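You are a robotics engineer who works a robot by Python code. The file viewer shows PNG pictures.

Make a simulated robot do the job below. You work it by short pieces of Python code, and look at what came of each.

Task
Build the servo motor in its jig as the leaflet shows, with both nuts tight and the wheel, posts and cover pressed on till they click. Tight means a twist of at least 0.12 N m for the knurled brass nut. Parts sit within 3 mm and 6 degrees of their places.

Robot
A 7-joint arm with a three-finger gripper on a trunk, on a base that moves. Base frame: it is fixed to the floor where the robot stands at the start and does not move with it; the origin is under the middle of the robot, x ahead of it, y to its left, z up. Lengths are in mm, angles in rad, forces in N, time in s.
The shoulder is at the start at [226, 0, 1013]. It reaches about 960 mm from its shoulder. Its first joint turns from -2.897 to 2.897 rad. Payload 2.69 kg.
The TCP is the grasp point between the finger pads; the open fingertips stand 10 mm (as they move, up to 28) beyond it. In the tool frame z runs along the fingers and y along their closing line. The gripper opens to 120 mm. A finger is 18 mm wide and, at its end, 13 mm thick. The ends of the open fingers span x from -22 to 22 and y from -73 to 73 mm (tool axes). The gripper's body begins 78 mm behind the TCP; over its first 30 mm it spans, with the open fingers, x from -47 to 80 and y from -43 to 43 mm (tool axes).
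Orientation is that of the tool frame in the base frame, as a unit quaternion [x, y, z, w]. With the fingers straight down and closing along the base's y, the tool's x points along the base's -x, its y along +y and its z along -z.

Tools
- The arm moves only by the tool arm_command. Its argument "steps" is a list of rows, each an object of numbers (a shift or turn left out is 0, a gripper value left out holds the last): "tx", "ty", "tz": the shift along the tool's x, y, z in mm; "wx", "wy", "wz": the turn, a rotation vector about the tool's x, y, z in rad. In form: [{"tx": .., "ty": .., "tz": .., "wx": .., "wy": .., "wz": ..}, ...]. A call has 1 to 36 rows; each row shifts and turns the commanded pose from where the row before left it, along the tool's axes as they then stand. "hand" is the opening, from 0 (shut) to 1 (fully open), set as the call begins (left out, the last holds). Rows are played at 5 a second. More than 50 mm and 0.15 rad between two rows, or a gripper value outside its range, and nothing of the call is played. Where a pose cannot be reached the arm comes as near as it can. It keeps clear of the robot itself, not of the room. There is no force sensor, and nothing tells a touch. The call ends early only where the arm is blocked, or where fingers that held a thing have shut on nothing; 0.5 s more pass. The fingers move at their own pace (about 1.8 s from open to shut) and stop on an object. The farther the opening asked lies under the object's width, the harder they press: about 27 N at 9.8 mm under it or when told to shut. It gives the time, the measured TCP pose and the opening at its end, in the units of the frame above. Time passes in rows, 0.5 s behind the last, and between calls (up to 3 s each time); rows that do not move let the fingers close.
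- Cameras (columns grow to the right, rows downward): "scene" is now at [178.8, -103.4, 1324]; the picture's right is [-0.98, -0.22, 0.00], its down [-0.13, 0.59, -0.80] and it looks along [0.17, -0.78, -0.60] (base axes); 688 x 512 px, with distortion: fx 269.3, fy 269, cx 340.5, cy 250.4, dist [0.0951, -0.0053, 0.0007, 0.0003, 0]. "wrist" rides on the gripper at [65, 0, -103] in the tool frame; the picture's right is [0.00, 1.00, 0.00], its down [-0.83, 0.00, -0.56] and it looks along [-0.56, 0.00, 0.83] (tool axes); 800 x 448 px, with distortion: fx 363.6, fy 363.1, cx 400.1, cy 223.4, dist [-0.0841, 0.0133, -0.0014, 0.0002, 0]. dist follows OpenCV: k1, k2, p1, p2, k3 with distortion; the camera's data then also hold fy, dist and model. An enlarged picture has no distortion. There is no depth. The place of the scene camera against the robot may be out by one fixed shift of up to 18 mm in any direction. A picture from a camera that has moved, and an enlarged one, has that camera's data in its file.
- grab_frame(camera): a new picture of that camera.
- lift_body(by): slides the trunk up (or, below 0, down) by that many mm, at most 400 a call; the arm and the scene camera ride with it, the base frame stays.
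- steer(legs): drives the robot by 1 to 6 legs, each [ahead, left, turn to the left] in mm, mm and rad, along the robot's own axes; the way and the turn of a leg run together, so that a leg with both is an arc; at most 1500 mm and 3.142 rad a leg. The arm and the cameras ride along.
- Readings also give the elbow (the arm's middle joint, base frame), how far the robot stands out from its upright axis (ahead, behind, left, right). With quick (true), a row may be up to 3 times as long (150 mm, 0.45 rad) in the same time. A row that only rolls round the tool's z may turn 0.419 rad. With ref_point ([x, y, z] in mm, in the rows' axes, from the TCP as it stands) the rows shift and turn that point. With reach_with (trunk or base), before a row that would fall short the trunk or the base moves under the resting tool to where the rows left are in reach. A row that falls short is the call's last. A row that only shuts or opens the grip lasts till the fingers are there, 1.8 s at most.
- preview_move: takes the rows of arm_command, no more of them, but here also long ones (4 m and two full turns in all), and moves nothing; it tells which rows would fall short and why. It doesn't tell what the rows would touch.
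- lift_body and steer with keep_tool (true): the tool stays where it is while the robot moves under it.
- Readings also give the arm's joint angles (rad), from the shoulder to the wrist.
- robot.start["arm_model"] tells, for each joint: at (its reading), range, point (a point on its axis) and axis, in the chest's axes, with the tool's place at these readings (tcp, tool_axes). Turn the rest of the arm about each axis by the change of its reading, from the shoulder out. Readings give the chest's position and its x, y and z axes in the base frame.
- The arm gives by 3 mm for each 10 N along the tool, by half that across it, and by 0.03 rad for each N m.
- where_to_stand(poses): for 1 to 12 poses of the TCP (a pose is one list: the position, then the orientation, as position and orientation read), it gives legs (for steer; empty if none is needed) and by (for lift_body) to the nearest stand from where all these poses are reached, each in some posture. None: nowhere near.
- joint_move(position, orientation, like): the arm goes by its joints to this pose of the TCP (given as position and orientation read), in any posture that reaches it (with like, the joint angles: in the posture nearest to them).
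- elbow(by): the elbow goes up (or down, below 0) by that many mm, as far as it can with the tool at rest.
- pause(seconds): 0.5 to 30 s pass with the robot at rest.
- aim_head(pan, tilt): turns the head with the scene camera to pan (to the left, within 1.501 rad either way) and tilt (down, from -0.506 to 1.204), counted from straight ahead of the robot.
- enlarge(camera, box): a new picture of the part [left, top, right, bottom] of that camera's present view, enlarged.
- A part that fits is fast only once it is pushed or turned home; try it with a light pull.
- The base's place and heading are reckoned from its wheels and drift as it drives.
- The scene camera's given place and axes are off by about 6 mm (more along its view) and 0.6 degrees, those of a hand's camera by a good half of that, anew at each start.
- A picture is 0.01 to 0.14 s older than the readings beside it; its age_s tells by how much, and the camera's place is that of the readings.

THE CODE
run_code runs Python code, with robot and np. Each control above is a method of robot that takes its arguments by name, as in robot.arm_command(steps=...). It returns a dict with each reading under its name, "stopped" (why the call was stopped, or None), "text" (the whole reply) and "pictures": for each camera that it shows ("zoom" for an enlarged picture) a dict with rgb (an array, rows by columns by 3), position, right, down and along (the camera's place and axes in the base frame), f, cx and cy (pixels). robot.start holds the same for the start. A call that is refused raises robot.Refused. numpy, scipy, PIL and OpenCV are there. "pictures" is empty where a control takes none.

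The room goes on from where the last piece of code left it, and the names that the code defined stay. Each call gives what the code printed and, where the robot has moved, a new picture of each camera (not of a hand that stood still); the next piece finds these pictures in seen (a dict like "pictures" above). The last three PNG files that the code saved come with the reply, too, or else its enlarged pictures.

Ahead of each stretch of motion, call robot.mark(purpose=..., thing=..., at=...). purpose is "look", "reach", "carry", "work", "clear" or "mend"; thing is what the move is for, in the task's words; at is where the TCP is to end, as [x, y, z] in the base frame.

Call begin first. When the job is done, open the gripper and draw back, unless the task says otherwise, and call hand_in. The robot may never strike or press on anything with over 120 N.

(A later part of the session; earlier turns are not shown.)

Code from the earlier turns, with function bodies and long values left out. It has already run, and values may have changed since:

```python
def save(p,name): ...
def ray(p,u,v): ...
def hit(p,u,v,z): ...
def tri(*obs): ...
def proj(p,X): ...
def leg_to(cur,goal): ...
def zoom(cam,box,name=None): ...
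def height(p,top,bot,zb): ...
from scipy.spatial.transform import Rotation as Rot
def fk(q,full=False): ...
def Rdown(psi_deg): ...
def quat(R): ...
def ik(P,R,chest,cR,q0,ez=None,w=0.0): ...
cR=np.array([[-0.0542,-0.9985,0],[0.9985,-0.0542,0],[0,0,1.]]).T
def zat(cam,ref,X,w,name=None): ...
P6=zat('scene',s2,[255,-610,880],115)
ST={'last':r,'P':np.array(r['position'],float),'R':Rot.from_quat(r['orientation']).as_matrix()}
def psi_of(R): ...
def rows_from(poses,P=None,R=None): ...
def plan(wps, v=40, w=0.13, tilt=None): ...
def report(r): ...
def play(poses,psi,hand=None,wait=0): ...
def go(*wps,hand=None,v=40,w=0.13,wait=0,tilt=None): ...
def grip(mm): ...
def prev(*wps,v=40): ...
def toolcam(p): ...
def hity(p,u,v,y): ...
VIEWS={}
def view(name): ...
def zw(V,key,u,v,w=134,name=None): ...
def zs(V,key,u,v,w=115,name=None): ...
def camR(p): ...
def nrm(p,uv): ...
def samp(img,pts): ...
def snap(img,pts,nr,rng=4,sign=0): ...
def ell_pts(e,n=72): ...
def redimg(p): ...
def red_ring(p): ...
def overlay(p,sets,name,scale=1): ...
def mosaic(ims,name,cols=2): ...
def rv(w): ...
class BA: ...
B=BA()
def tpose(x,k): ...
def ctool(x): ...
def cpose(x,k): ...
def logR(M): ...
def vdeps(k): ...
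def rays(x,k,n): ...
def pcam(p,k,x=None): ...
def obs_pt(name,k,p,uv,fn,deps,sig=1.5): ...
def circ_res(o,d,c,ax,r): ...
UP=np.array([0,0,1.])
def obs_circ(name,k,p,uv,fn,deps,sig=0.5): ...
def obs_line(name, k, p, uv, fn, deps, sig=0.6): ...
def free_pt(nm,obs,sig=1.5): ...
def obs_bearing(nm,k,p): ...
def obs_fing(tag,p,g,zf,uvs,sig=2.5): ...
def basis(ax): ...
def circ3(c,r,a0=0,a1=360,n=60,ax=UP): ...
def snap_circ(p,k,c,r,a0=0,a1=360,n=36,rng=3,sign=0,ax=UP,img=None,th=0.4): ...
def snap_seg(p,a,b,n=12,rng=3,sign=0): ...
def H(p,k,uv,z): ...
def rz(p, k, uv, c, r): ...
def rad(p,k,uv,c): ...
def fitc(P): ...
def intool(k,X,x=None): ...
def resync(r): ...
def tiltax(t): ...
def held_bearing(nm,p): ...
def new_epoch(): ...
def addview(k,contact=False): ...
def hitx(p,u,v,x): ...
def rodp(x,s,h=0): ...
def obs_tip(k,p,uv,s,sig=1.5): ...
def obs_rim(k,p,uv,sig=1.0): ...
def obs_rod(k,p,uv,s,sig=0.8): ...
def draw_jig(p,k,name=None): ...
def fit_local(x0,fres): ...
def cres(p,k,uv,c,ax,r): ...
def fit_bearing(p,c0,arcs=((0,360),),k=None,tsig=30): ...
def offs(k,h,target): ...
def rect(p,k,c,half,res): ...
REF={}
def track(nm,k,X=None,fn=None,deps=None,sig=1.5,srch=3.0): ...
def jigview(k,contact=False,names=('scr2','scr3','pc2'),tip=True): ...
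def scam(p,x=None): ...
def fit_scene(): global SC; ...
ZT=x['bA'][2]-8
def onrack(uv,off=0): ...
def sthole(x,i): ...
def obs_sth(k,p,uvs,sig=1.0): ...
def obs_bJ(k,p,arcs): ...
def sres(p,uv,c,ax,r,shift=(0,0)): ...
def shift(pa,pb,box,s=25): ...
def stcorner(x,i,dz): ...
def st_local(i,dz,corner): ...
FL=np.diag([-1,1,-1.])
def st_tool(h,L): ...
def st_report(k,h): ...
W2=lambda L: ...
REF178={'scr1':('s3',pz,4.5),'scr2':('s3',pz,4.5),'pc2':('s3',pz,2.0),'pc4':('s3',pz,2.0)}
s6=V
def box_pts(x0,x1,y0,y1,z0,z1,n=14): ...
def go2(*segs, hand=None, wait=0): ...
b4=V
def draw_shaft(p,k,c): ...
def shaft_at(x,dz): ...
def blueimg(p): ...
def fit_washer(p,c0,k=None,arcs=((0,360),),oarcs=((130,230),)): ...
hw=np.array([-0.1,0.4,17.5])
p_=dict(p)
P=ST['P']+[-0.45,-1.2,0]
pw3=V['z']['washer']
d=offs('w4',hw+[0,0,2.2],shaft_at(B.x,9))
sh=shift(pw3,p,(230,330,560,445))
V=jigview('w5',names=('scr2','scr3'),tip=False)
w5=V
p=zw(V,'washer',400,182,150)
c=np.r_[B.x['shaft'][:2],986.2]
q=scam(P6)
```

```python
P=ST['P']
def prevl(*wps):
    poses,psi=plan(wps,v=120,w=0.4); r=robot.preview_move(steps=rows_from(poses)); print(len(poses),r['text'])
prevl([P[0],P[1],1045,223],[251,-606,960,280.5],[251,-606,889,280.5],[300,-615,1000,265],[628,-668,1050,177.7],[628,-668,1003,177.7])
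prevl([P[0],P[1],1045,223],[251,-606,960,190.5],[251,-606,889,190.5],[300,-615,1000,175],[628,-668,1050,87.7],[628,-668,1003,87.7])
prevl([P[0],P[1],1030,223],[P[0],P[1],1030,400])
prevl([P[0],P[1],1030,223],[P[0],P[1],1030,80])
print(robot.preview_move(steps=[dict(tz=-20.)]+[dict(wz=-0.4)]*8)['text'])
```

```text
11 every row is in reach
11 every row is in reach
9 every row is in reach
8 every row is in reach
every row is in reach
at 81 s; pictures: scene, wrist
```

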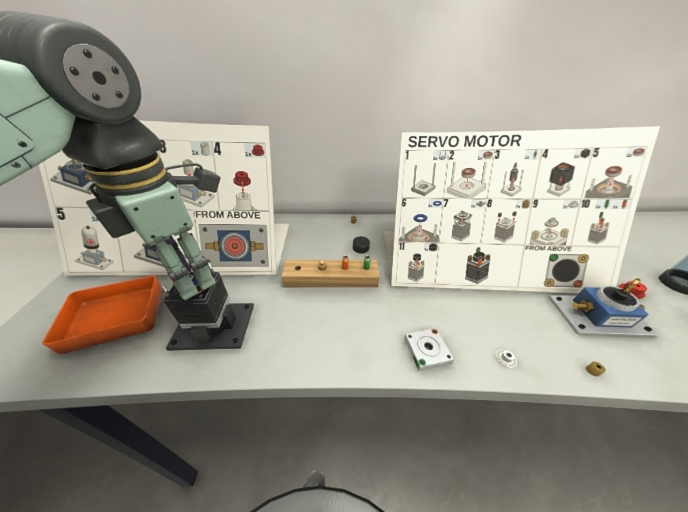

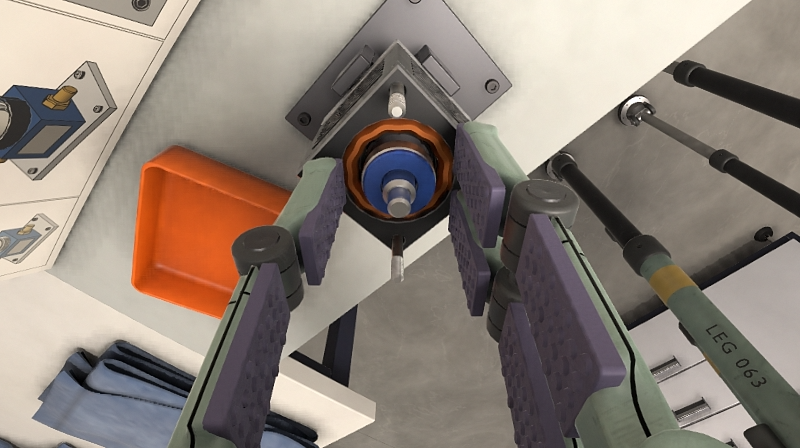

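```python
def simelbow(*wps):
    r=ST['last']; chest=np.array(r['chest position']); q=np.array(r['joint angles']); poses,_=plan(wps,v=60,w=0.25); out=[]
    for p_,o_ in poses:
        q,e,el=ik(p_,o_,chest,cR,q); out.append(el)
    print('q',q,'elbow',el,'min z',min(o[2] for o in out))
W_=[[P[0],P[1],1030,223],[612,-668,1050,224],[420,-630,1030,252],[262,-607,975,278],[251.3,-606.2,945,280.5]]
simelbow(*W_,[251.3,-606.2,890,280.5])
robot.mark(purpose="reach", thing="end cap", at=[251.3,-606.2,889])
r=go(*W_,hand=82/120,v=38,wait=1)
V=view('c1'); c1=V; addview('c1'); B.solve(['p_c1']); p=zw(V,'cap',400,125,280,'a.png')
```

```text
q [-0.8   2.14  1.4   2.36  1.05  1.28 -1.78] elbow [ 602.78 -582.48 1210.27] min z 1153.7906135449543
t 84.4 cmd [ 251.3 -606.2  945. ] 280.5 | meas-cmd [-0.7  0.4 -1.5] mrad [1.2  1.1  0.87] | grip 82.2 stopped None
   q [-0.738, 1.911, 1.182, 2.295, 1.063, 1.616, -1.871] elbow [611.2, -615.0, 1145.2] chest [430.8, -237.1, 1012.3]
    ["joints allow a turn about the tool's z of: [5.061, -1.222]"]
at 84 s; pictures: scene, wrist, a.png
```

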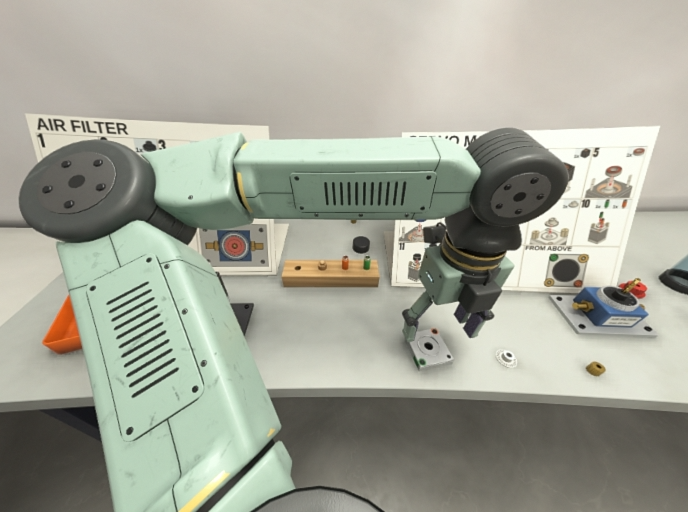

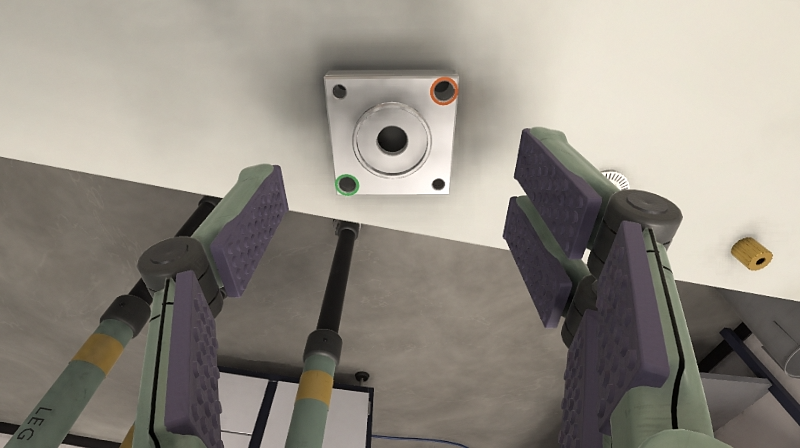

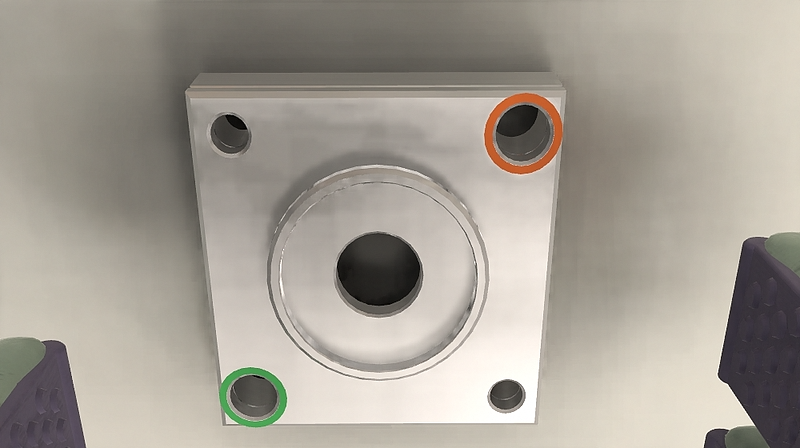

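```python
zw(V,'nut2',733,253,134)
B.par('cap',[251.3,-606.2,876,100.5]); B.par('capring',[6.0])
def caphole(x,i,nm='cap'):
    a=np.radians(45+90*i+x[nm][3]); return x[nm][:3]+x['rodo'][0]*np.array([np.cos(a),np.sin(a),0])
# in jig terms: 0 near rod, 1 orange, 2 far rod, 3 green
for i,uv in {0:(506.5,396.5),1:(523.5,134),2:(230,135),3:(253.5,397.5)}.items(): obs_pt(f'cap{i}@c1','c1',p,uv,lambda x,i=i:caphole(x,i),['cap','rodo'],0.8)
B.solve(['cap','p_c1']); B.show('cap','p_c1'); B.res('@c1'); c=B.x['cap']
R_=lambda uv,cc,z:round(float(np.linalg.norm(H(p,'c1',uv,z)[:2]-cc[:2])),2)
print('ring outer',R_((267,270),c,c[2]+2),R_((488,270),c,c[2]+2),'inner',R_((280,275),c,c[2]+2),R_((476,275),c,c[2]+2),'centre hole',R_((336,272),c,c[2]),R_((421,272),c,c[2]))
print('ring z',rz(p,'c1',(378,164),c,18),rz(p,'c1',(378,172),c,18))
o=caphole(B.x,1); print('post hole',R_((497,133),o,c[2]),R_((550,133),o,c[2]),'colour ring',R_((484,134),o,c[2]),R_((563,132),o,c[2]))
print('nut2',tri((pcam(V['w'],'c1'),760.5,260),(scam(s6['s']),598,365)))
d=offs('c1',[0,0,0],[c[0],c[1],889.5]); print(d)
ps_=c[3]+180
r=go([*(ST['P']+d*[1,1,0.45]),ps_],[*(ST['P']+d),ps_],v=20)
r=grip(49)
V=view('c2'); c2=V; addview('c2'); B.solve(['p_c2']); p=zw(V,'cap',400,180,380,'a.png'); zs(V,'hand',432,345,115,'b.png')
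```

```text
cap [ 253.28 -605.25  877.88  100.58] +- [0.46 0.48 0.56 0.14]
p_c1 [-0.47  0.84 -1.38  1.17  0.21  0.15] +- [0.44 0.45 0.44 1.25 1.26 1.27]
{'cap0@c1': 0.15, 'cap1@c1': 0.23, 'cap2@c1': 0.21, 'cap3@c1': 0.11}
ring outer 18.43 18.16 inner 16.29 16.16 centre hole 7.14 7.12
ring z [876.75, 741.05] [881.33, 749.42]
post hole 4.14 4.09 colour ring 6.15 6.1
nut2 (array([   8.5 , -573.47,  878.01]), [1.9409896612743522, 1.940989661274338])
[  2.45   0.1  -54.12]
t 85.6 cmd [ 253.75 -606.1   890.88] 280.58 | meas-cmd [ 0.75  0.9  -1.98] mrad [ 1.2   1.09 -3.32] | grip 82.2 stopped None
   q [-0.744, 1.862, 1.316, 2.368, 1.189, 1.529, -1.892] elbow [613.4, -622.4, 1121.5] chest [430.8, -237.1, 1012.3]
    ["joints allow a turn about the tool's z of: [4.887, -1.222]"]
t 86.5 cmd [ 253.75 -606.1   890.88] 280.58 | meas-cmd [ 0.65  0.9  -1.98] mrad [ 1.2   1.09 -3.32] | grip 58.2 stopped None
   q [-0.744, 1.862, 1.316, 2.368, 1.189, 1.529, -1.892] elbow [613.4, -622.4, 1121.5] chest [430.8, -237.1, 1012.3]
    ["joints allow a turn about the tool's z of: [4.887, -1.222]"]
at 87 s; pictures: scene, wrist, a.png, b.png
```

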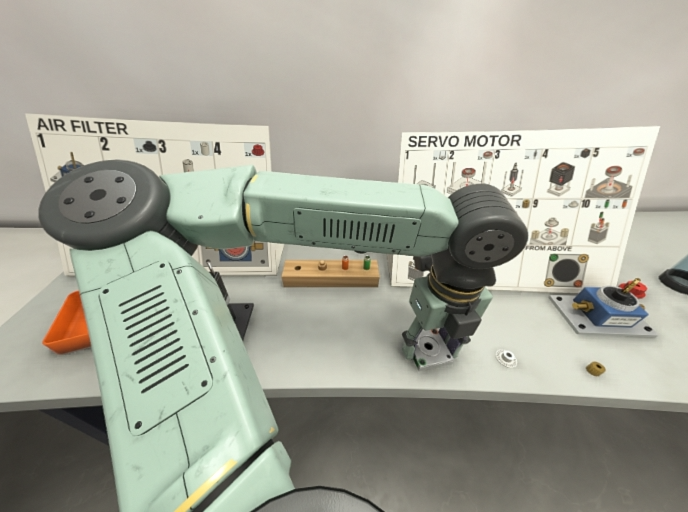

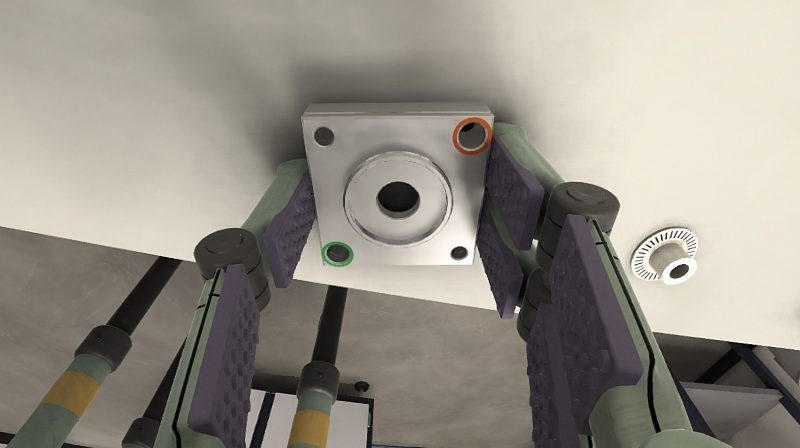

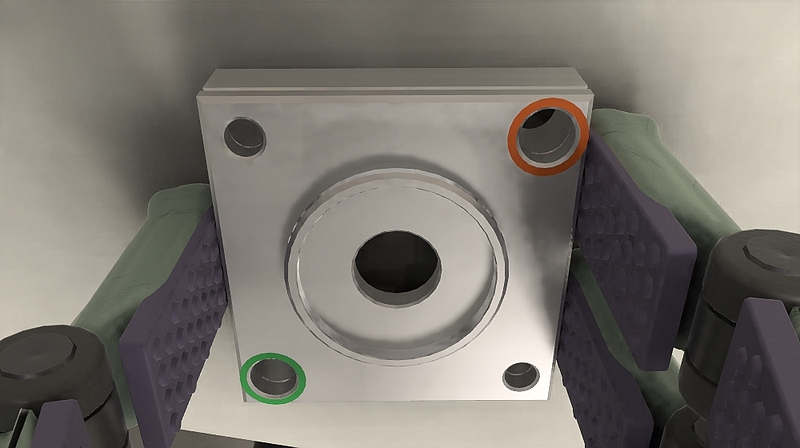

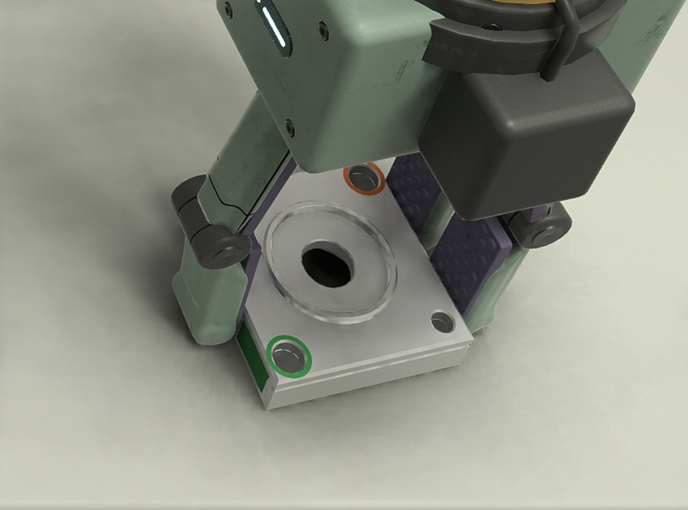

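```python
zw(V,'wheel',665,255,150)
robot.mark(purpose="carry", thing="end cap", at=[628,-668.5,1003.5])
P=ST['P']; TILT=np.array([-0.002,0.003,0]); pj=177.9
r=go2(([[P[0],P[1],P[2]+10,ST['psi']]],6),([[260,-607,950,274],[400,-625,1035,235],[590,-660,1054,186],[627.6,-668.4,1039,pj]],28),wait=1)
REF.update(REF178)
V=jigview('c3',names=('scr1','scr2'),tip=False); c3=V
p=zw(V,'cap',400,180,380,'a.png'); pl=zw(V,'low',400,75,240); draw_jig(pl,'c3','b.png'); zs(V,'hand',187,270,115,'c.png')
```

```text
t 91.2 cmd [ 627.6 -668.4 1039. ] 177.9 | meas-cmd [ 1.3  1.  -1.5] mrad [-1.93  1.07 -5.34] | grip 58.2 stopped None
   q [-1.669, 1.909, 1.079, 1.932, 1.056, 1.869, 1.129] elbow [757.8, -354.3, 1149.6] chest [429.7, -236.4, 1014.3]
    ["joints allow a turn about the tool's z of: [1.92, -0.175]"]
track scr1 [-0.05 -0.45] 0.98
track scr2 [-0.1  -0.35] 0.99
track scr1 [ 0.   -0.05] 0.99
track scr2 [-0.05  0.  ] 0.99
p_c3 [ 0.86  0.92 -1.5  -1.35  0.27 -4.43] +- [0.25 0.27 0.41 1.15 1.15 1.21]
at 91 s; pictures: scene, wrist, a.png, b.png, c.png
```

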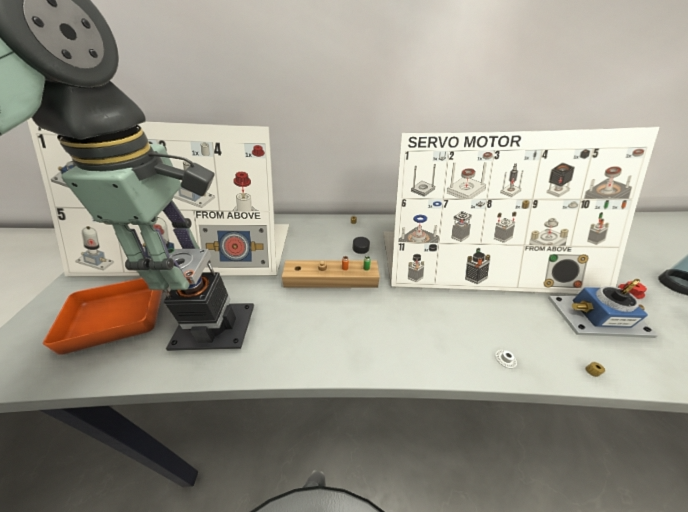

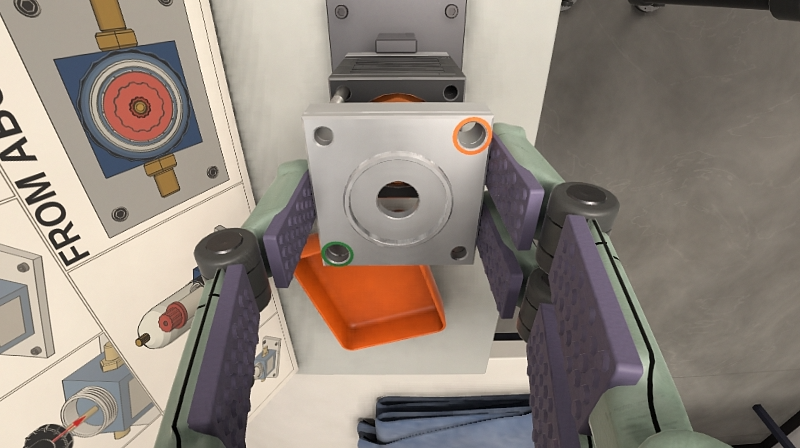

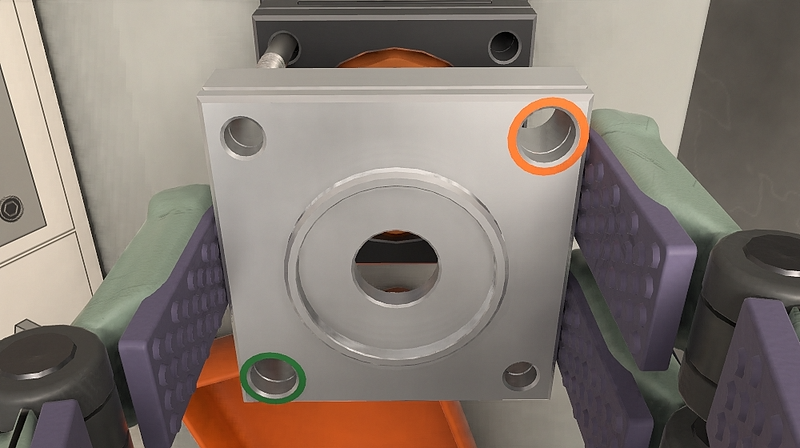

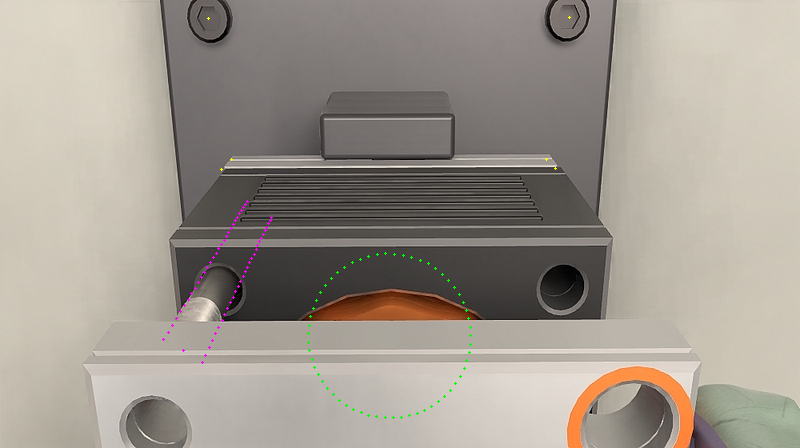

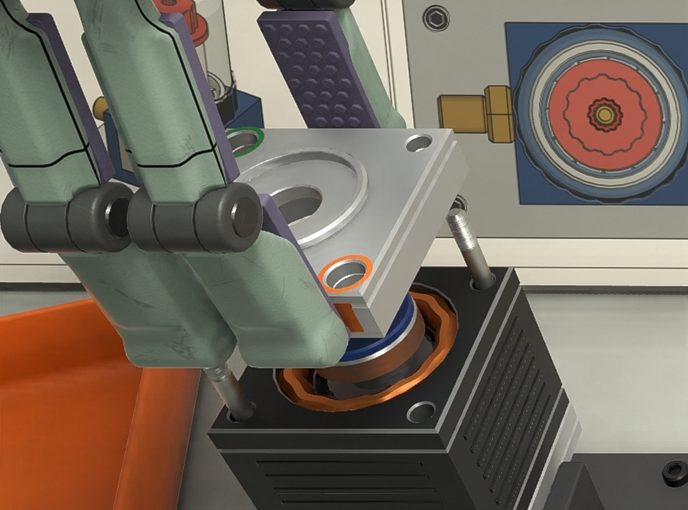

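```python
JN={'n':'jig2'}
def rodq(x,s,h=0,nm=None):
    nm=nm or JN['n']; a=np.radians(45+x[nm][3]); return x[nm][:3]+np.array([s*x['rodo'][0]*np.cos(a),s*x['rodo'][0]*np.sin(a),h])
def newjig(nm,prev_,sig=(0.7,0.7,0.05,0.7)):
    B.par(nm,B.x[prev_],keep=False); B.add('link_'+nm,[nm,prev_],lambda x:(x[nm]-x[prev_])/np.array(sig)); JN['n']=nm
newjig('jig2','jig')
def obs_tip2(k,p,uv,s,sig=1.5):
    nm=JN['n']; obs_pt(f'tip{s}@{k}',k,p,uv,lambda x:rodq(x,s,x['rodh'][0],nm),[nm,'rodo','rodh'],sig)
def jmove(x,X,nm): return x[nm][:3]+Rot.from_euler('z',x[nm][3]-x['jig'][3],degrees=True).as_matrix()@(X-x['jig'][:3])
def obs_pc(k,p,n,uv,sig=1.0):
    nm=JN['n']; obs_pt(f'{n}@{k}',k,p,uv,lambda x:jmove(x,x[n],nm),[n,nm,'jig'],sig)
obs_tip2('s6',s6['z']['top'],(205,185.5),-1); obs_tip2('s6',s6['z']['top'],(533,427),1); obs_tip2('b4',b4['z']['top'],(399,151),-1,1.0)
pz=zw(V,'jigz',397,68,150)
B.solve(); B.show('jig','jig2','shaft'); B.res('@b4'); B.res('@s6')
def draw2(p,k):
    x=B.x; q=pcam(p,k); return overlay(p,[proj(q,[rodq(x,s,x['rodh'][0]) for s in (-1,1)]),proj(q,[jmove(x,x[n],JN['n']) for n in ('pc1','pc2','pc3','pc4')])],None)
mosaic([draw2(pz,'c3'),draw2(w5['z']['top'],'w5')],'a.png',1)
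O=[(p,(243,136.5),st_local(2,0,0)),(p,(548,137.5),st_local(1,0,0)),(p,(273,378),st_local(3,0,0)),(p,(520.5,377),st_local(0,0,0)),(p,(196,95.5),st_local(2,-.8,1)),(p,(594,94),st_local(1,-.8,1)),(p,(215.5,68.5),st_local(2,-15.2,1)),(p,(573.5,67),st_local(1,-15.2,1))]
hc,sd,rms=fit_local([0,0,11.5,0,0,0],lambda h:np.r_[np.concatenate([proj(pcam(pp,None),st_tool(h,L))-uv for pp,uv,L in O]),h[3:]/6]); print(hc,sd,rms)
```

```text
jig [ 628.05 -668.82  916.02   -2.18] +- [0.23 0.2  0.3  0.08]
jig2 [ 627.65 -668.43  916.02   -2.16] +- [0.3  0.26 0.3  0.27]
shaft [ 626.84 -667.82 1002.93] +- [0.33 0.25 0.35]
{'scr2@b4': 0.83, 'scr3@b4': 0.32, 'tip-1@b4': 0.45, 'shtip@b4': 1.21, 'shcol@b4': 0.94}
{'scr1@s6': 0.32, 'scr2@s6': 0.32, 'tip-1@s6': 0.34, 'tip1@s6': 0.34, 'shaft@s6': 0.13}
[-0.08  0.03 10.77  1.92 -0.93 -2.05] [0.1  0.07 0.21 4.89 4.11 2.23] 0.5511467184218592
at 91 s; pictures: a.png
```

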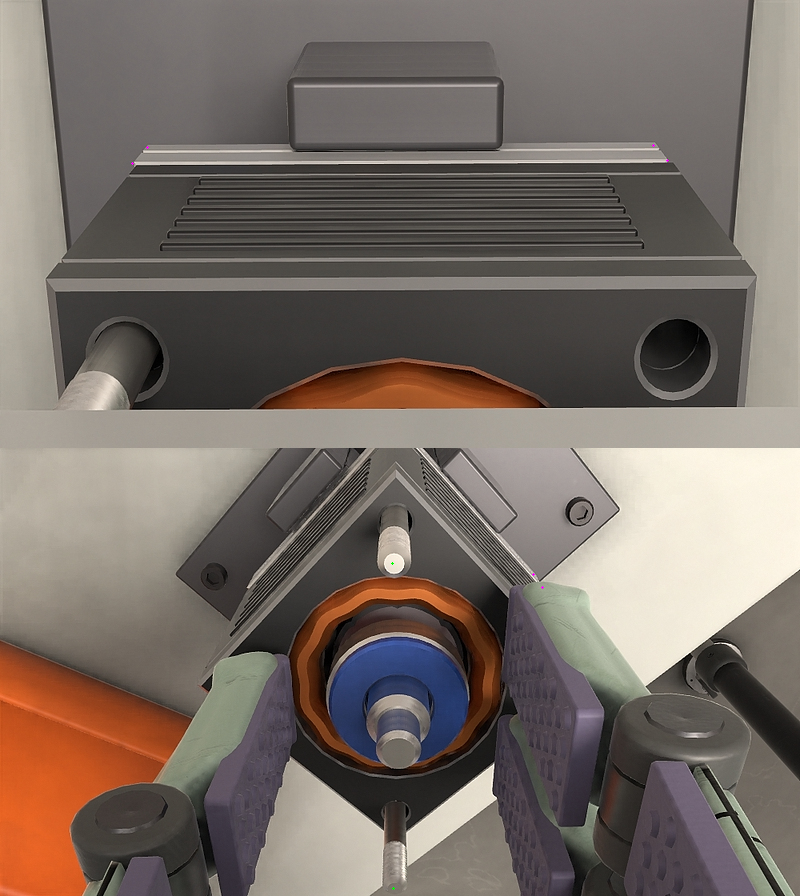

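```python
obs_pc('c3',pz,'pc1',(147.5,145),1.5); obs_pc('c3',pz,'pc3',(657,142.5),1.5); obs_pc('c3',pz,'pc2',(134.5,162),1.5); obs_pc('c3',pz,'pc4',(670,159.5),1.5)
obs_tip2('w5',w5['z']['top'],(394.3,116),-1,1.0)
B.solve(); B.show('jig2','p_c3'); B.res('@c3')
def cap_report(k,h):
    P,R=tpose(B.x,k); W=lambda L:P+st_tool(h,L)@R.T
    e=[W(st_local(i,-16,0))[0]-rodq(B.x,s,B.x['rodh'][0]) for i,s in ((0,1),(2,-1))]
    Rs=R@rv(h[3:])@FL; t=logR(Rs@Rot.from_euler('z',B.x[JN['n']][3],degrees=True).as_matrix().T); print('hole-rod',e,'tilt/yaw mrad',t); return np.mean(e,0),t,W
e,t,W=cap_report('c3',hc)
P=ST['P']-e; P[:2]+=0.4*(B.x['p_c3'][:2]-[0.3,0.4]); pj2=pj-np.degrees(t[2]/1000)*0.7; print(P,pj2)
r=go([P[0],P[1],P[2]+2,pj2],[P[0],P[1],P[2]-12,pj2],v=4,wait=1)
V=jigview('c4',names=('scr1','scr2'),tip=False); e,t,W=cap_report('c4',hc)
p4=zw(V,'cap',400,180,380,'a.png'); print(shift(p,p4,(500,90,596,180))); zs(V,'hand',187,275,115,'b.png')
```

```text
jig2 [ 627.53 -668.28  916.05   -2.2 ] +- [0.25 0.22 0.3  0.17]
p_c3 [ 0.87  0.84 -1.65 -1.22  0.19 -4.57] +- [0.24 0.25 0.36 1.14 1.13 1.17]
{'scr1@c3': 0.32, 'scr2@c3': 0.21, 'pc1@c3': 0.62, 'pc3@c3': 0.56, 'pc2@c3': 0.37, 'pc4@c3': 0.41}
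hole-rod [array([0.97, 0.6 , 8.42]), array([0.93, 0.65, 8.75])] tilt/yaw mrad [-5.17  2.35 -0.84]
[ 626.88 -668.85 1030.42] 177.93349460245483
t 92.9 cmd [ 626.88 -668.85 1018.42] 177.93 | meas-cmd [ 0.42  0.25 -1.62] mrad [-1.94  1.06 -5.92] | grip 58.2 stopped None
   q [-1.672, 1.883, 1.107, 1.972, 1.084, 1.841, 1.115] elbow [760.4, -350.9, 1138.4] chest [429.8, -236.5, 1014.3]
    ["joints allow a turn about the tool's z of: [1.92, -0.349]"]
track scr1 [-0.25 -0.2 ] 0.98
track scr2 [-0.25 -0.35] 0.98
track scr1 [0.   0.05] 0.98
track scr2 [ 0.   -0.05] 0.99
p_c4 [ 0.2   0.36 -1.43 -1.16  1.1  -4.52] +- [0.23 0.25 0.4  1.17 1.17 1.19]
hole-rod [array([ -0.44,  -0.3 , -11.96]), array([ -0.45,  -0.29, -11.58])] tilt/yaw mrad [-5.1   3.26 -0.17]
(array([0, 0]), 0.89)
at 93 s; pictures: scene, wrist, a.png, b.png
```

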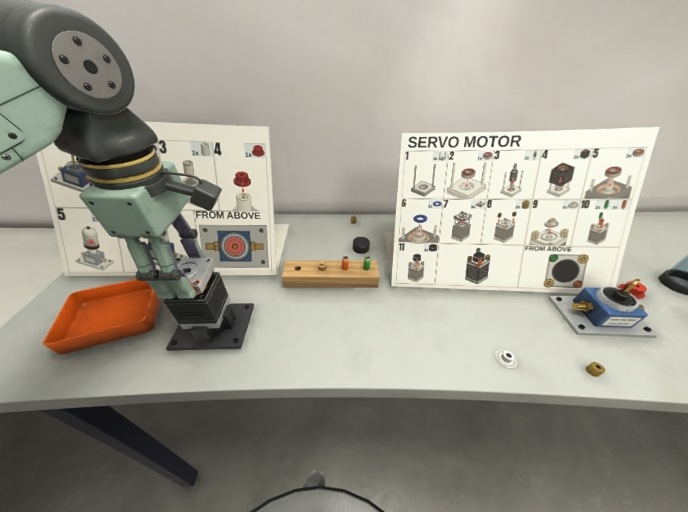

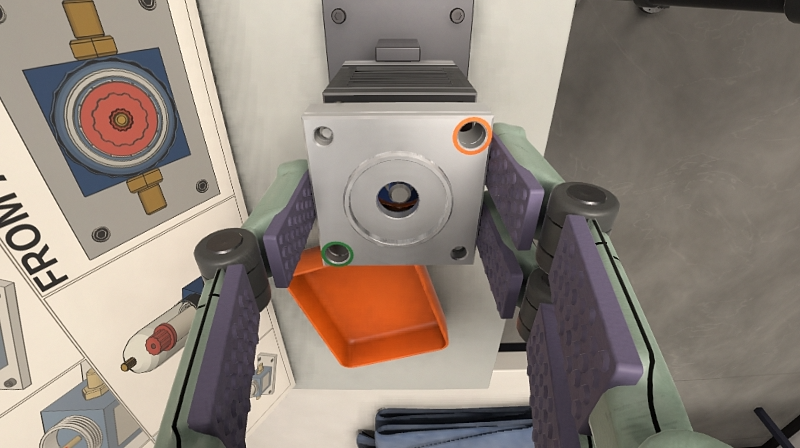

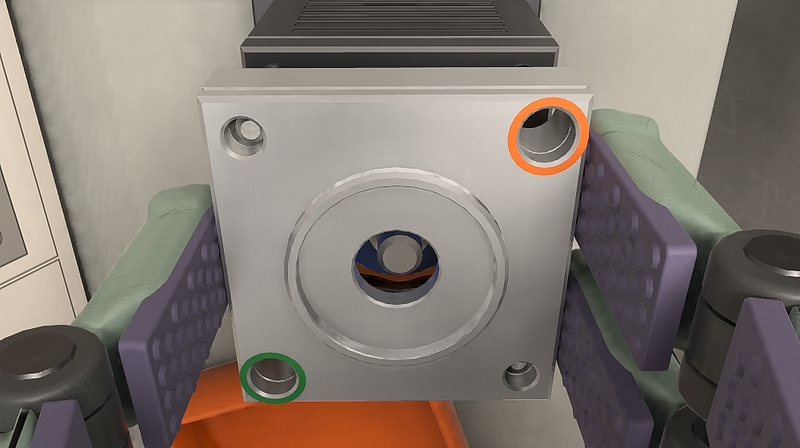

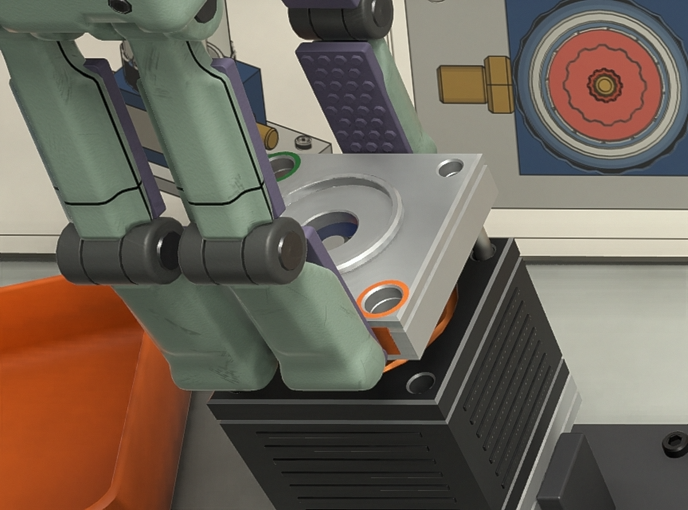

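```python
P=ST['P']+[0.2,0.35,0]; TILT=np.array([0.001,0.001,0])
r=go([P[0],P[1],P[2]-3,pj2],[P[0],P[1],P[2]-15.2,pj2],v=3,wait=1)
V=jigview('c5',contact=True,names=('scr1','scr2'),tip=False); e,t,W=cap_report('c5',hc)
p4=zw(V,'cap',400,180,380,'a.png'); print(shift(p,p4,(500,90,596,180))); zs(V,'hand',190,280,115,'b.png')
```

```text
t 94.5 cmd [ 627.08 -668.5  1003.22] 177.93 | meas-cmd [ 0.32 -0.3  -0.72] mrad [ 1.03  0.97 -5.93] | grip 58.2 stopped None
   q [-1.672, 1.866, 1.131, 1.995, 1.105, 1.826, 1.108] elbow [765.5, -353.1, 1133.0] chest [429.7, -236.3, 1014.4]
    ["joints allow a turn about the tool's z of: [1.92, -0.524]"]
track scr1 [ 0.45 -0.2 ] 0.98
track scr2 [ 0.45 -0.15] 0.98
track scr1 [0. 0.] 0.98
track scr2 [0. 0.] 0.98
p_c5 [ 0.1  -0.17 -0.74  1.06  1.37 -4.77] +- [0.23 0.26 0.46 1.31 1.3  1.28]
hole-rod [array([ -0.28,  -0.32, -26.32]), array([ -0.3 ,  -0.31, -26.25])] tilt/yaw mrad [ 0.11  1.51 -0.38]
(array([0, 0]), 0.88)
at 95 s; pictures: scene, wrist, a.png, b.png
```

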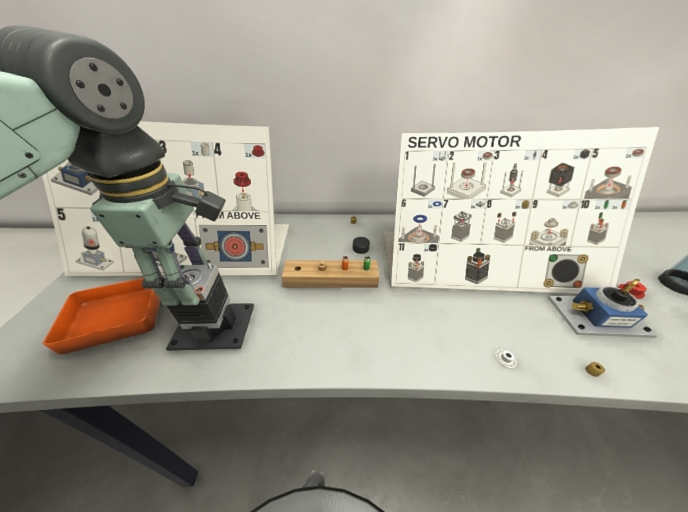

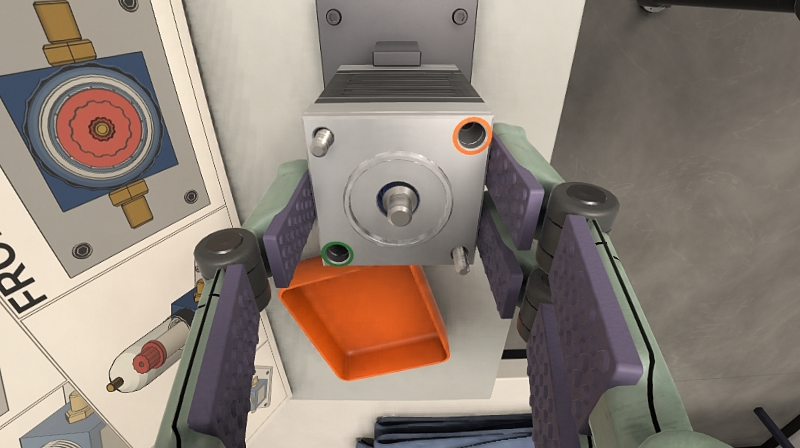

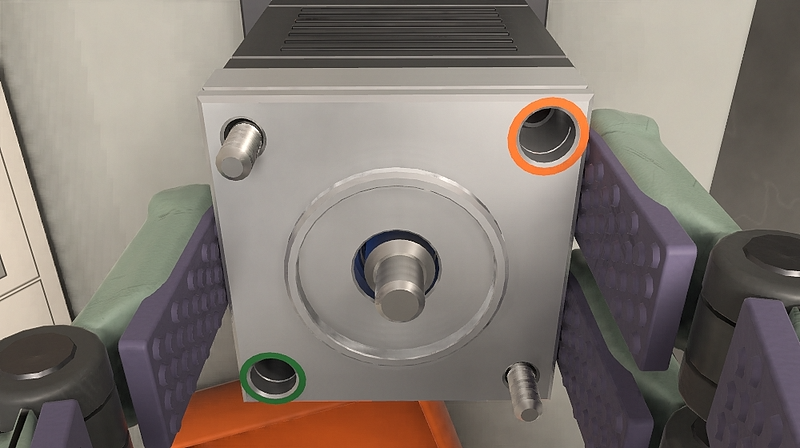

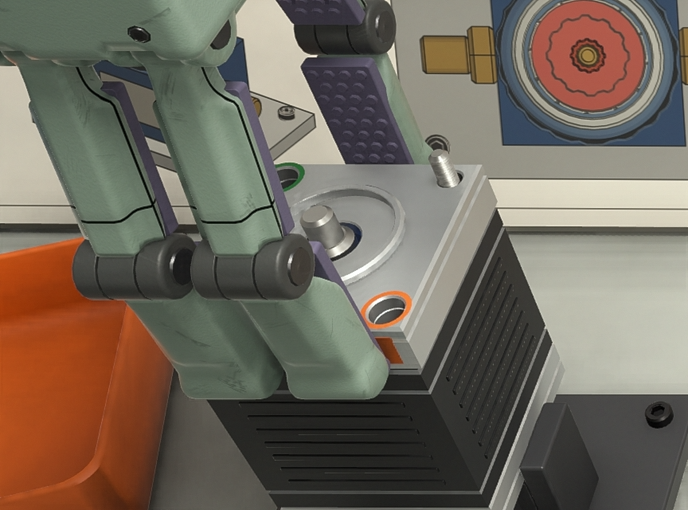

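```python
robot.mark(purpose="clear", thing="end cap", at=[627,-668.5,1045])
r=grip(72)
V=jigview('c6',names=('scr1','scr2'),tip=False); c6=V
p6=zw(V,'cap',400,180,380,'a.png'); print(shift(p,p6,(500,90,596,180)),shift(p,p6,(240,350,308,400)))
zw(V,'rodF',325,140,134); zw(V,'rodN',460,258,134); zw(V,'shaft',400,203,134); zw(V,'orange',471,135,134); zw(V,'green',338,253,134)
mosaic([V['z'][n] for n in ('rodF','orange','green','rodN','shaft')],'b.png'); zs(V,'hand',190,280,115); zs(V,'nut2',600,335,135,'c.png')
```

```text
t 95.3 cmd [ 627.08 -668.5  1003.22] 177.93 | meas-cmd [ 0.72  0.6  -1.82] mrad [ 5.   -1.11 -3.93] | grip 71.6 stopped None
   q [-1.67, 1.866, 1.134, 1.995, 1.105, 1.827, 1.108] elbow [768.3, -354.3, 1129.9] chest [429.8, -236.4, 1014.3]
    ["joints allow a turn about the tool's z of: [1.92, -0.524]"]
track scr1 [-0.15  0.3 ] 0.98
track scr2 [-0.2   0.35] 0.98
track scr1 [0.05 0.  ] 0.98
track scr2 [0.   0.05] 0.98
p_c6 [-0.06  0.15 -1.8   4.08 -0.33 -3.99] +- [0.21 0.24 0.39 1.18 1.18 1.18]
(array([2, 2]), 0.69) (array([0, 4]), 0.89)
at 95 s; pictures: scene, wrist, a.png, b.png, c.png
```

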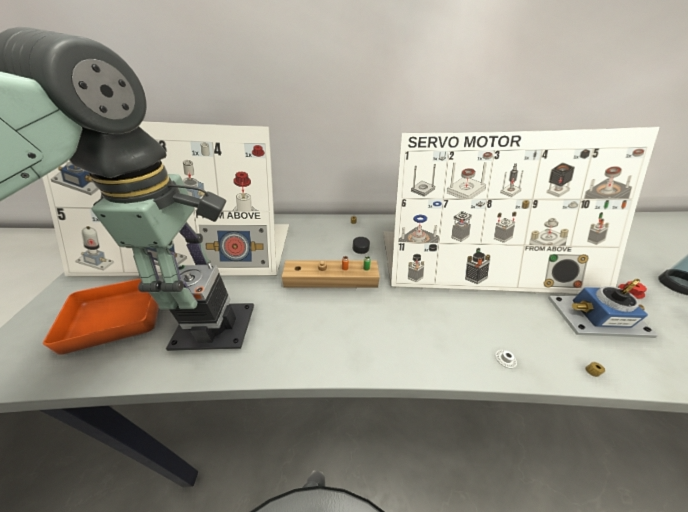

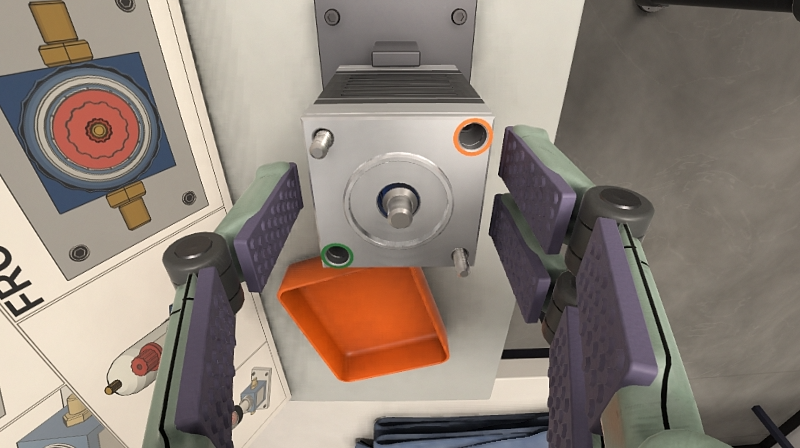

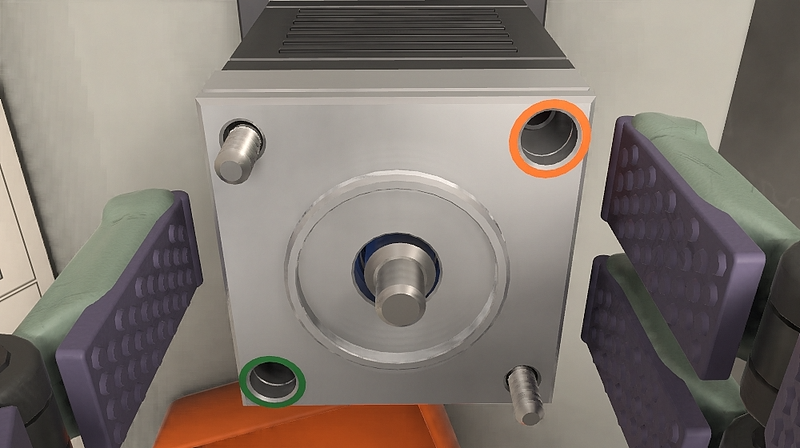

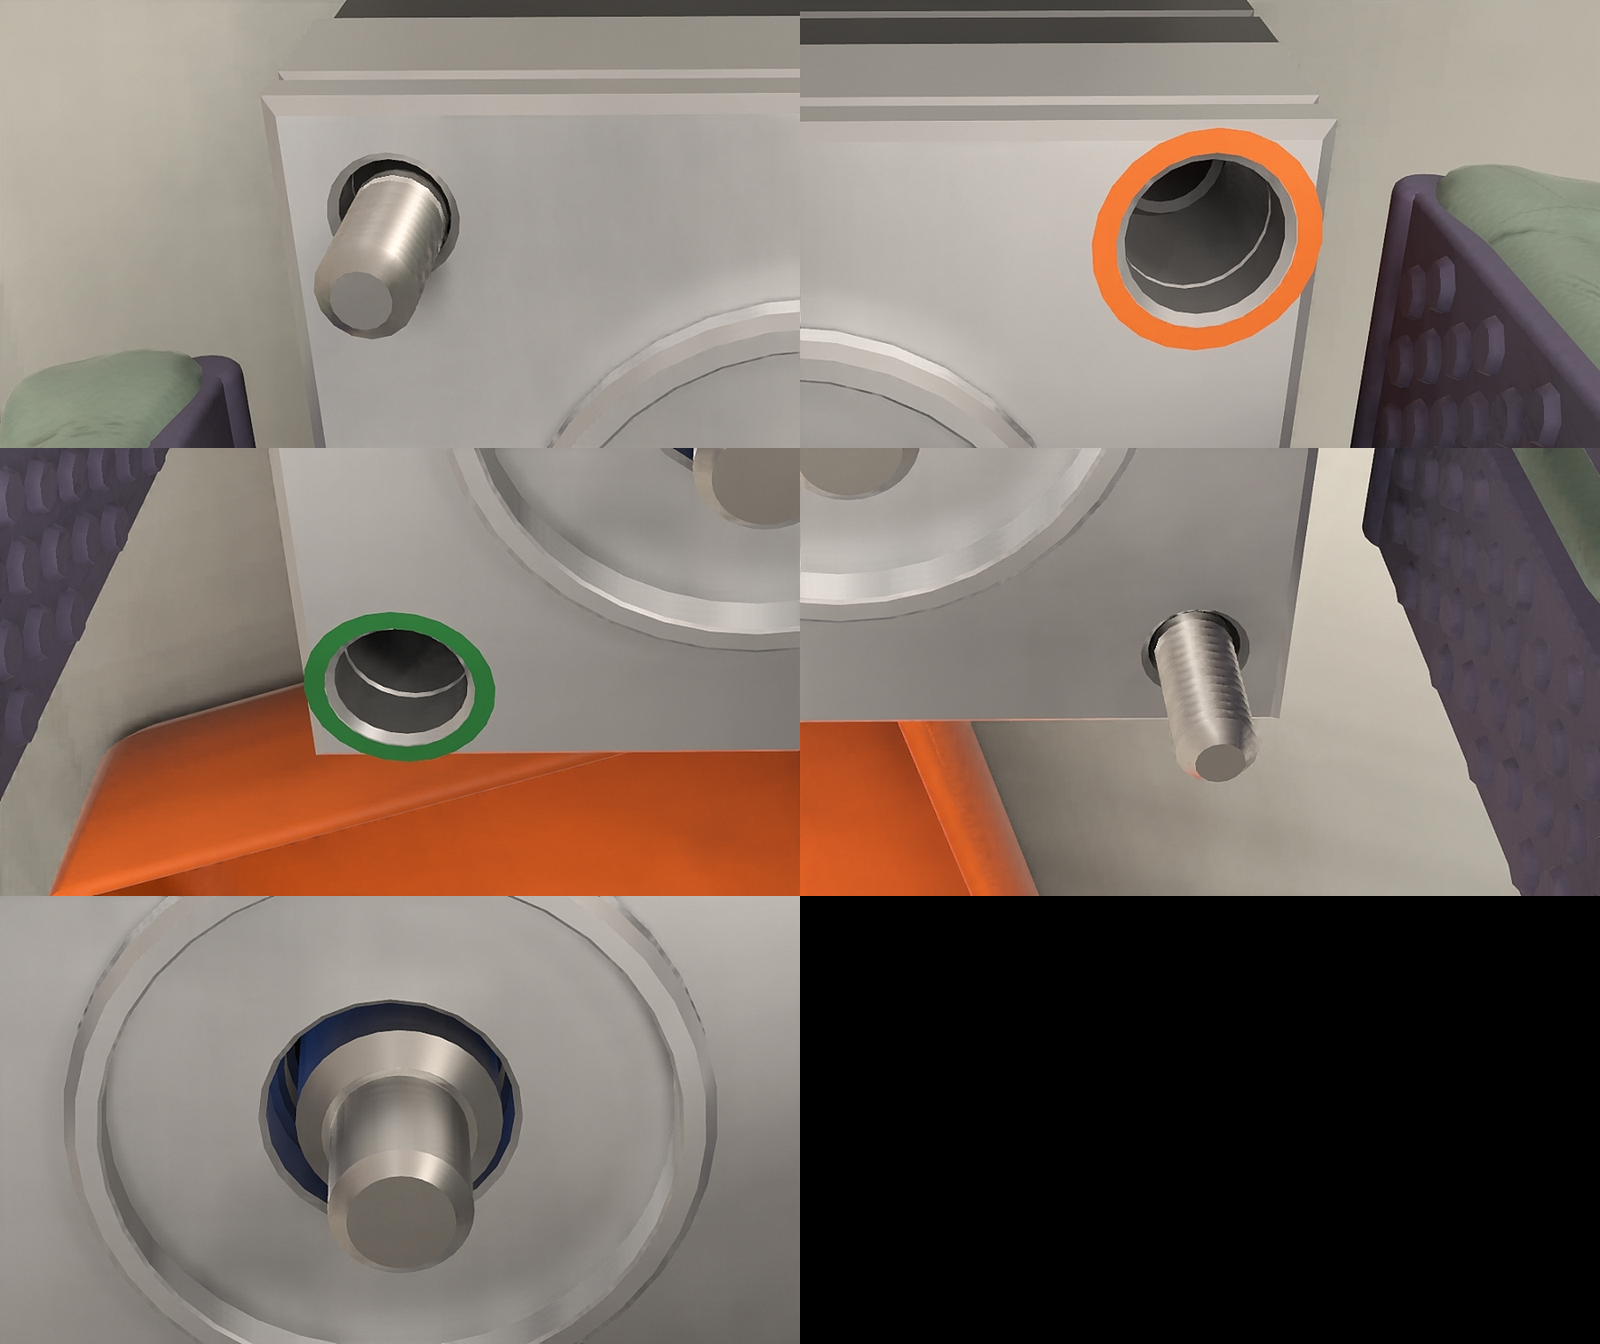

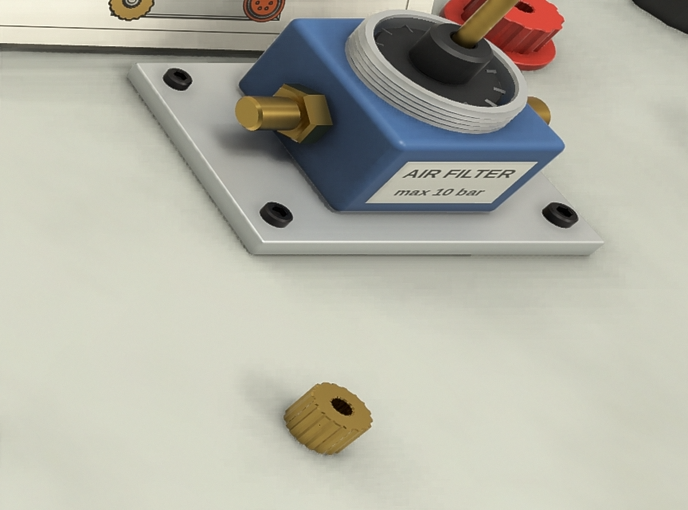

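```python
obs_tip2('c6',V['z']['rodF'],(361,301),-1); obs_tip2('c6',V['z']['rodN'],(419,315),1)
B.par('og',[627.3-22,-668.6+23.6,991.9]); B.par('gr',[627.3+22,-668.6-23.6,991.9]); B.par('crr',[6.1,4.75]); B.par('sh2',[627.3,-668.1,1003])
def colimg(p,c):
    a=p['rgb'].astype(float)+8; s=a.sum(2)
    return 300*((a[...,0]-a[...,2])/s if c=='og' else (a[...,1]-a[...,0])/s)
def ring_pts(p,k,nm,X,rng=10):
    I=colimg(p,nm); q=pcam(p,k); out=[]
    mid=proj(q,circ3(X,B.x['crr'].mean(),n=40)); Hh,Ww=I.shape
    # coarse search of the ring's shift in the picture
    inn=proj(q,circ3(X,B.x['crr'][1]-0.5,n=40)); ou=proj(q,circ3(X,B.x['crr'][0]+0.5,n=40)); s=np.linalg.norm(mid[0]-mid[20])/11
    g=np.arange(-2.5*s,2.5*s,max(1,s/6)); D=np.stack(np.meshgrid(g,g),-1).reshape(-1,1,2)
    sc=(samp(I,mid+D)-0.5*samp(I,inn+D)-0.5*samp(I,ou+D))[...,0]; j=np.clip(sc,0,60).sum(1).argmax(); d=D[j,0]
    ok=(samp(I,mid+d)[:,0]-np.maximum(samp(I,inn+d)[:,0],samp(I,ou+d)[:,0])>25)&(ou+d>3).all(1)&(ou+d<[Ww-4,Hh-4]).all(1)
    nr=ou-inn; nr/=np.linalg.norm(nr,axis=1)[:,None]
    if ok.sum()<8: return None
    for i,sg in enumerate((-1,1)): out.append(snap(I,(proj(q,circ3(X,B.x['crr'][i],n=40))+d)[ok],nr[ok],max(2,s/4),sg)[0])
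    return out
AC=B.x['jig2'][:3].copy()
def amove(x,X,k):
    if 'a_'+k not in x: return X
    a=x['a_'+k]; return AC+rv([0,0,a[2]])@(X-AC)+[a[0],a[1],0]
def obs_ring(k,nm,p=None):
    Vw=VIEWS[k]; X=amove(B.x,B.x[nm],k); u,v=proj(pcam(Vw['w'],k),X)
    if not(0<u<800 and 0<v<448): print(nm,'out of view'); return
    p=p or Vw['z'].get('t_'+nm) or zw(Vw,'t_'+nm,u,v,134); Q=ring_pts(p,k,nm,X)
    if Q is None: print(nm,'hidden'); return
    for i,q in enumerate(Q): obs_circ(f'{nm}{i}@{k}',k,p,q,lambda x,i=i:(amove(x,x[nm],k),UP,x['crr'][i]),[nm,'crr','a_'+k],0.7)
    print(nm,len(Q[0]),'pts')
obs_ring('c6','og',V['z']['orange']); obs_ring('c6','gr',V['z']['green'])
B.add('ringgeo',['og','gr','rodo','jig2','rodh'],lambda x:[(np.linalg.norm(x['og']-x['gr'])-2*x['rodo'][0])/0.05,(x['og'][2]-x['gr'][2])/0.1,(x['og'][2]-(x['jig2'][2]+x['rodh'][0]-10.2))/0.4])
free_pt('sh2',[('c6',V['z']['shaft'],(401,325.5))],1.5); B.add('sh2z',['sh2','shaft'],lambda x:[(x['sh2'][2]-x['shaft'][2])/0.1])
B.solve(); B.show('og','gr','crr','sh2','jig2','rodh'); B.res('@c6'); print(rodq(B.x,1,B.x['rodh'][0]),rodq(B.x,-1,B.x['rodh'][0]))
cc=(B.x['og']+B.x['gr'])/2; print('ring top',rz(V['z']['green'],'c6',(760,634),cc,16.3),rz(V['z']['green'],'c6',(760,603),cc,16.3))
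n2,e=tri((pcam(c1['w'],'c1'),760.5,260),(scam(V['z']['s_nut2']),342.5,406)); print(n2,e)
robot.mark(purpose="reach", thing="first brass nut", at=[float(n2[0]),float(n2[1]),893])
TILT=np.array([-0.002,0.002,0]); P=ST['P']
r=go([P[0],P[1],1030,178],[610,-666,1050,178],[330,-620,1030,180],[60,-580,975,182],v=42)
V=view('n1'); n1=V; addview('n1'); B.solve(['p_n1']); u,v=proj(pcam(V['w'],'n1'),n2); print(u,v); zw(V,'nut',u,v,134,'a.png')
```

```text
og 40 pts
gr 40 pts
og [ 604.85 -644.71  992.05] +- [0.24 0.2  0.29]
gr [ 648.58 -691.98  992.07] +- [0.26 0.21 0.28]
crr [6.08 4.71] +- [0.02 0.01]
sh2 [ 626.97 -667.72 1002.9 ] +- [0.33 0.21 0.36]
jig2 [ 627.54 -668.22  916.     -2.16] +- [0.23 0.19 0.3  0.11]
rodh [85.94] +- [0.16]
{'scr1@c6': 0.24, 'scr2@c6': 0.17, 'tip-1@c6': 0.21, 'tip1@c6': 0.29, 'og0@c6': 1.75, 'og1@c6': 1.6, 'gr0@c6': 1.17, 'gr1@c6': 1.17, 'sh2@c6': 0.0}
[ 651.15 -646.33 1001.94] [ 603.93 -690.12 1001.94]
ring top [1058.5, 1030.19] [1057.4, 1028.3]
[   6.74 -572.24  875.79] [1.03733726215631, 1.0373372621564958]
t 99.0 cmd [  60. -580.  975.] 182.0 | meas-cmd [ 0.   2.2 -2.5] mrad [  2.14 -10.    -2.9 ] | grip 71.6 stopped None
   q [-0.093, 1.948, 1.316, 1.881, 1.129, 1.688, -0.379] elbow [403.7, -671.1, 1155.8] chest [429.8, -236.5, 1014.0]
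    ["joints allow a turn about the tool's z of: [3.491, -2.618]"]
416.69134002913586 9.400107234827175
at 99 s; pictures: scene, wrist, a.png
```

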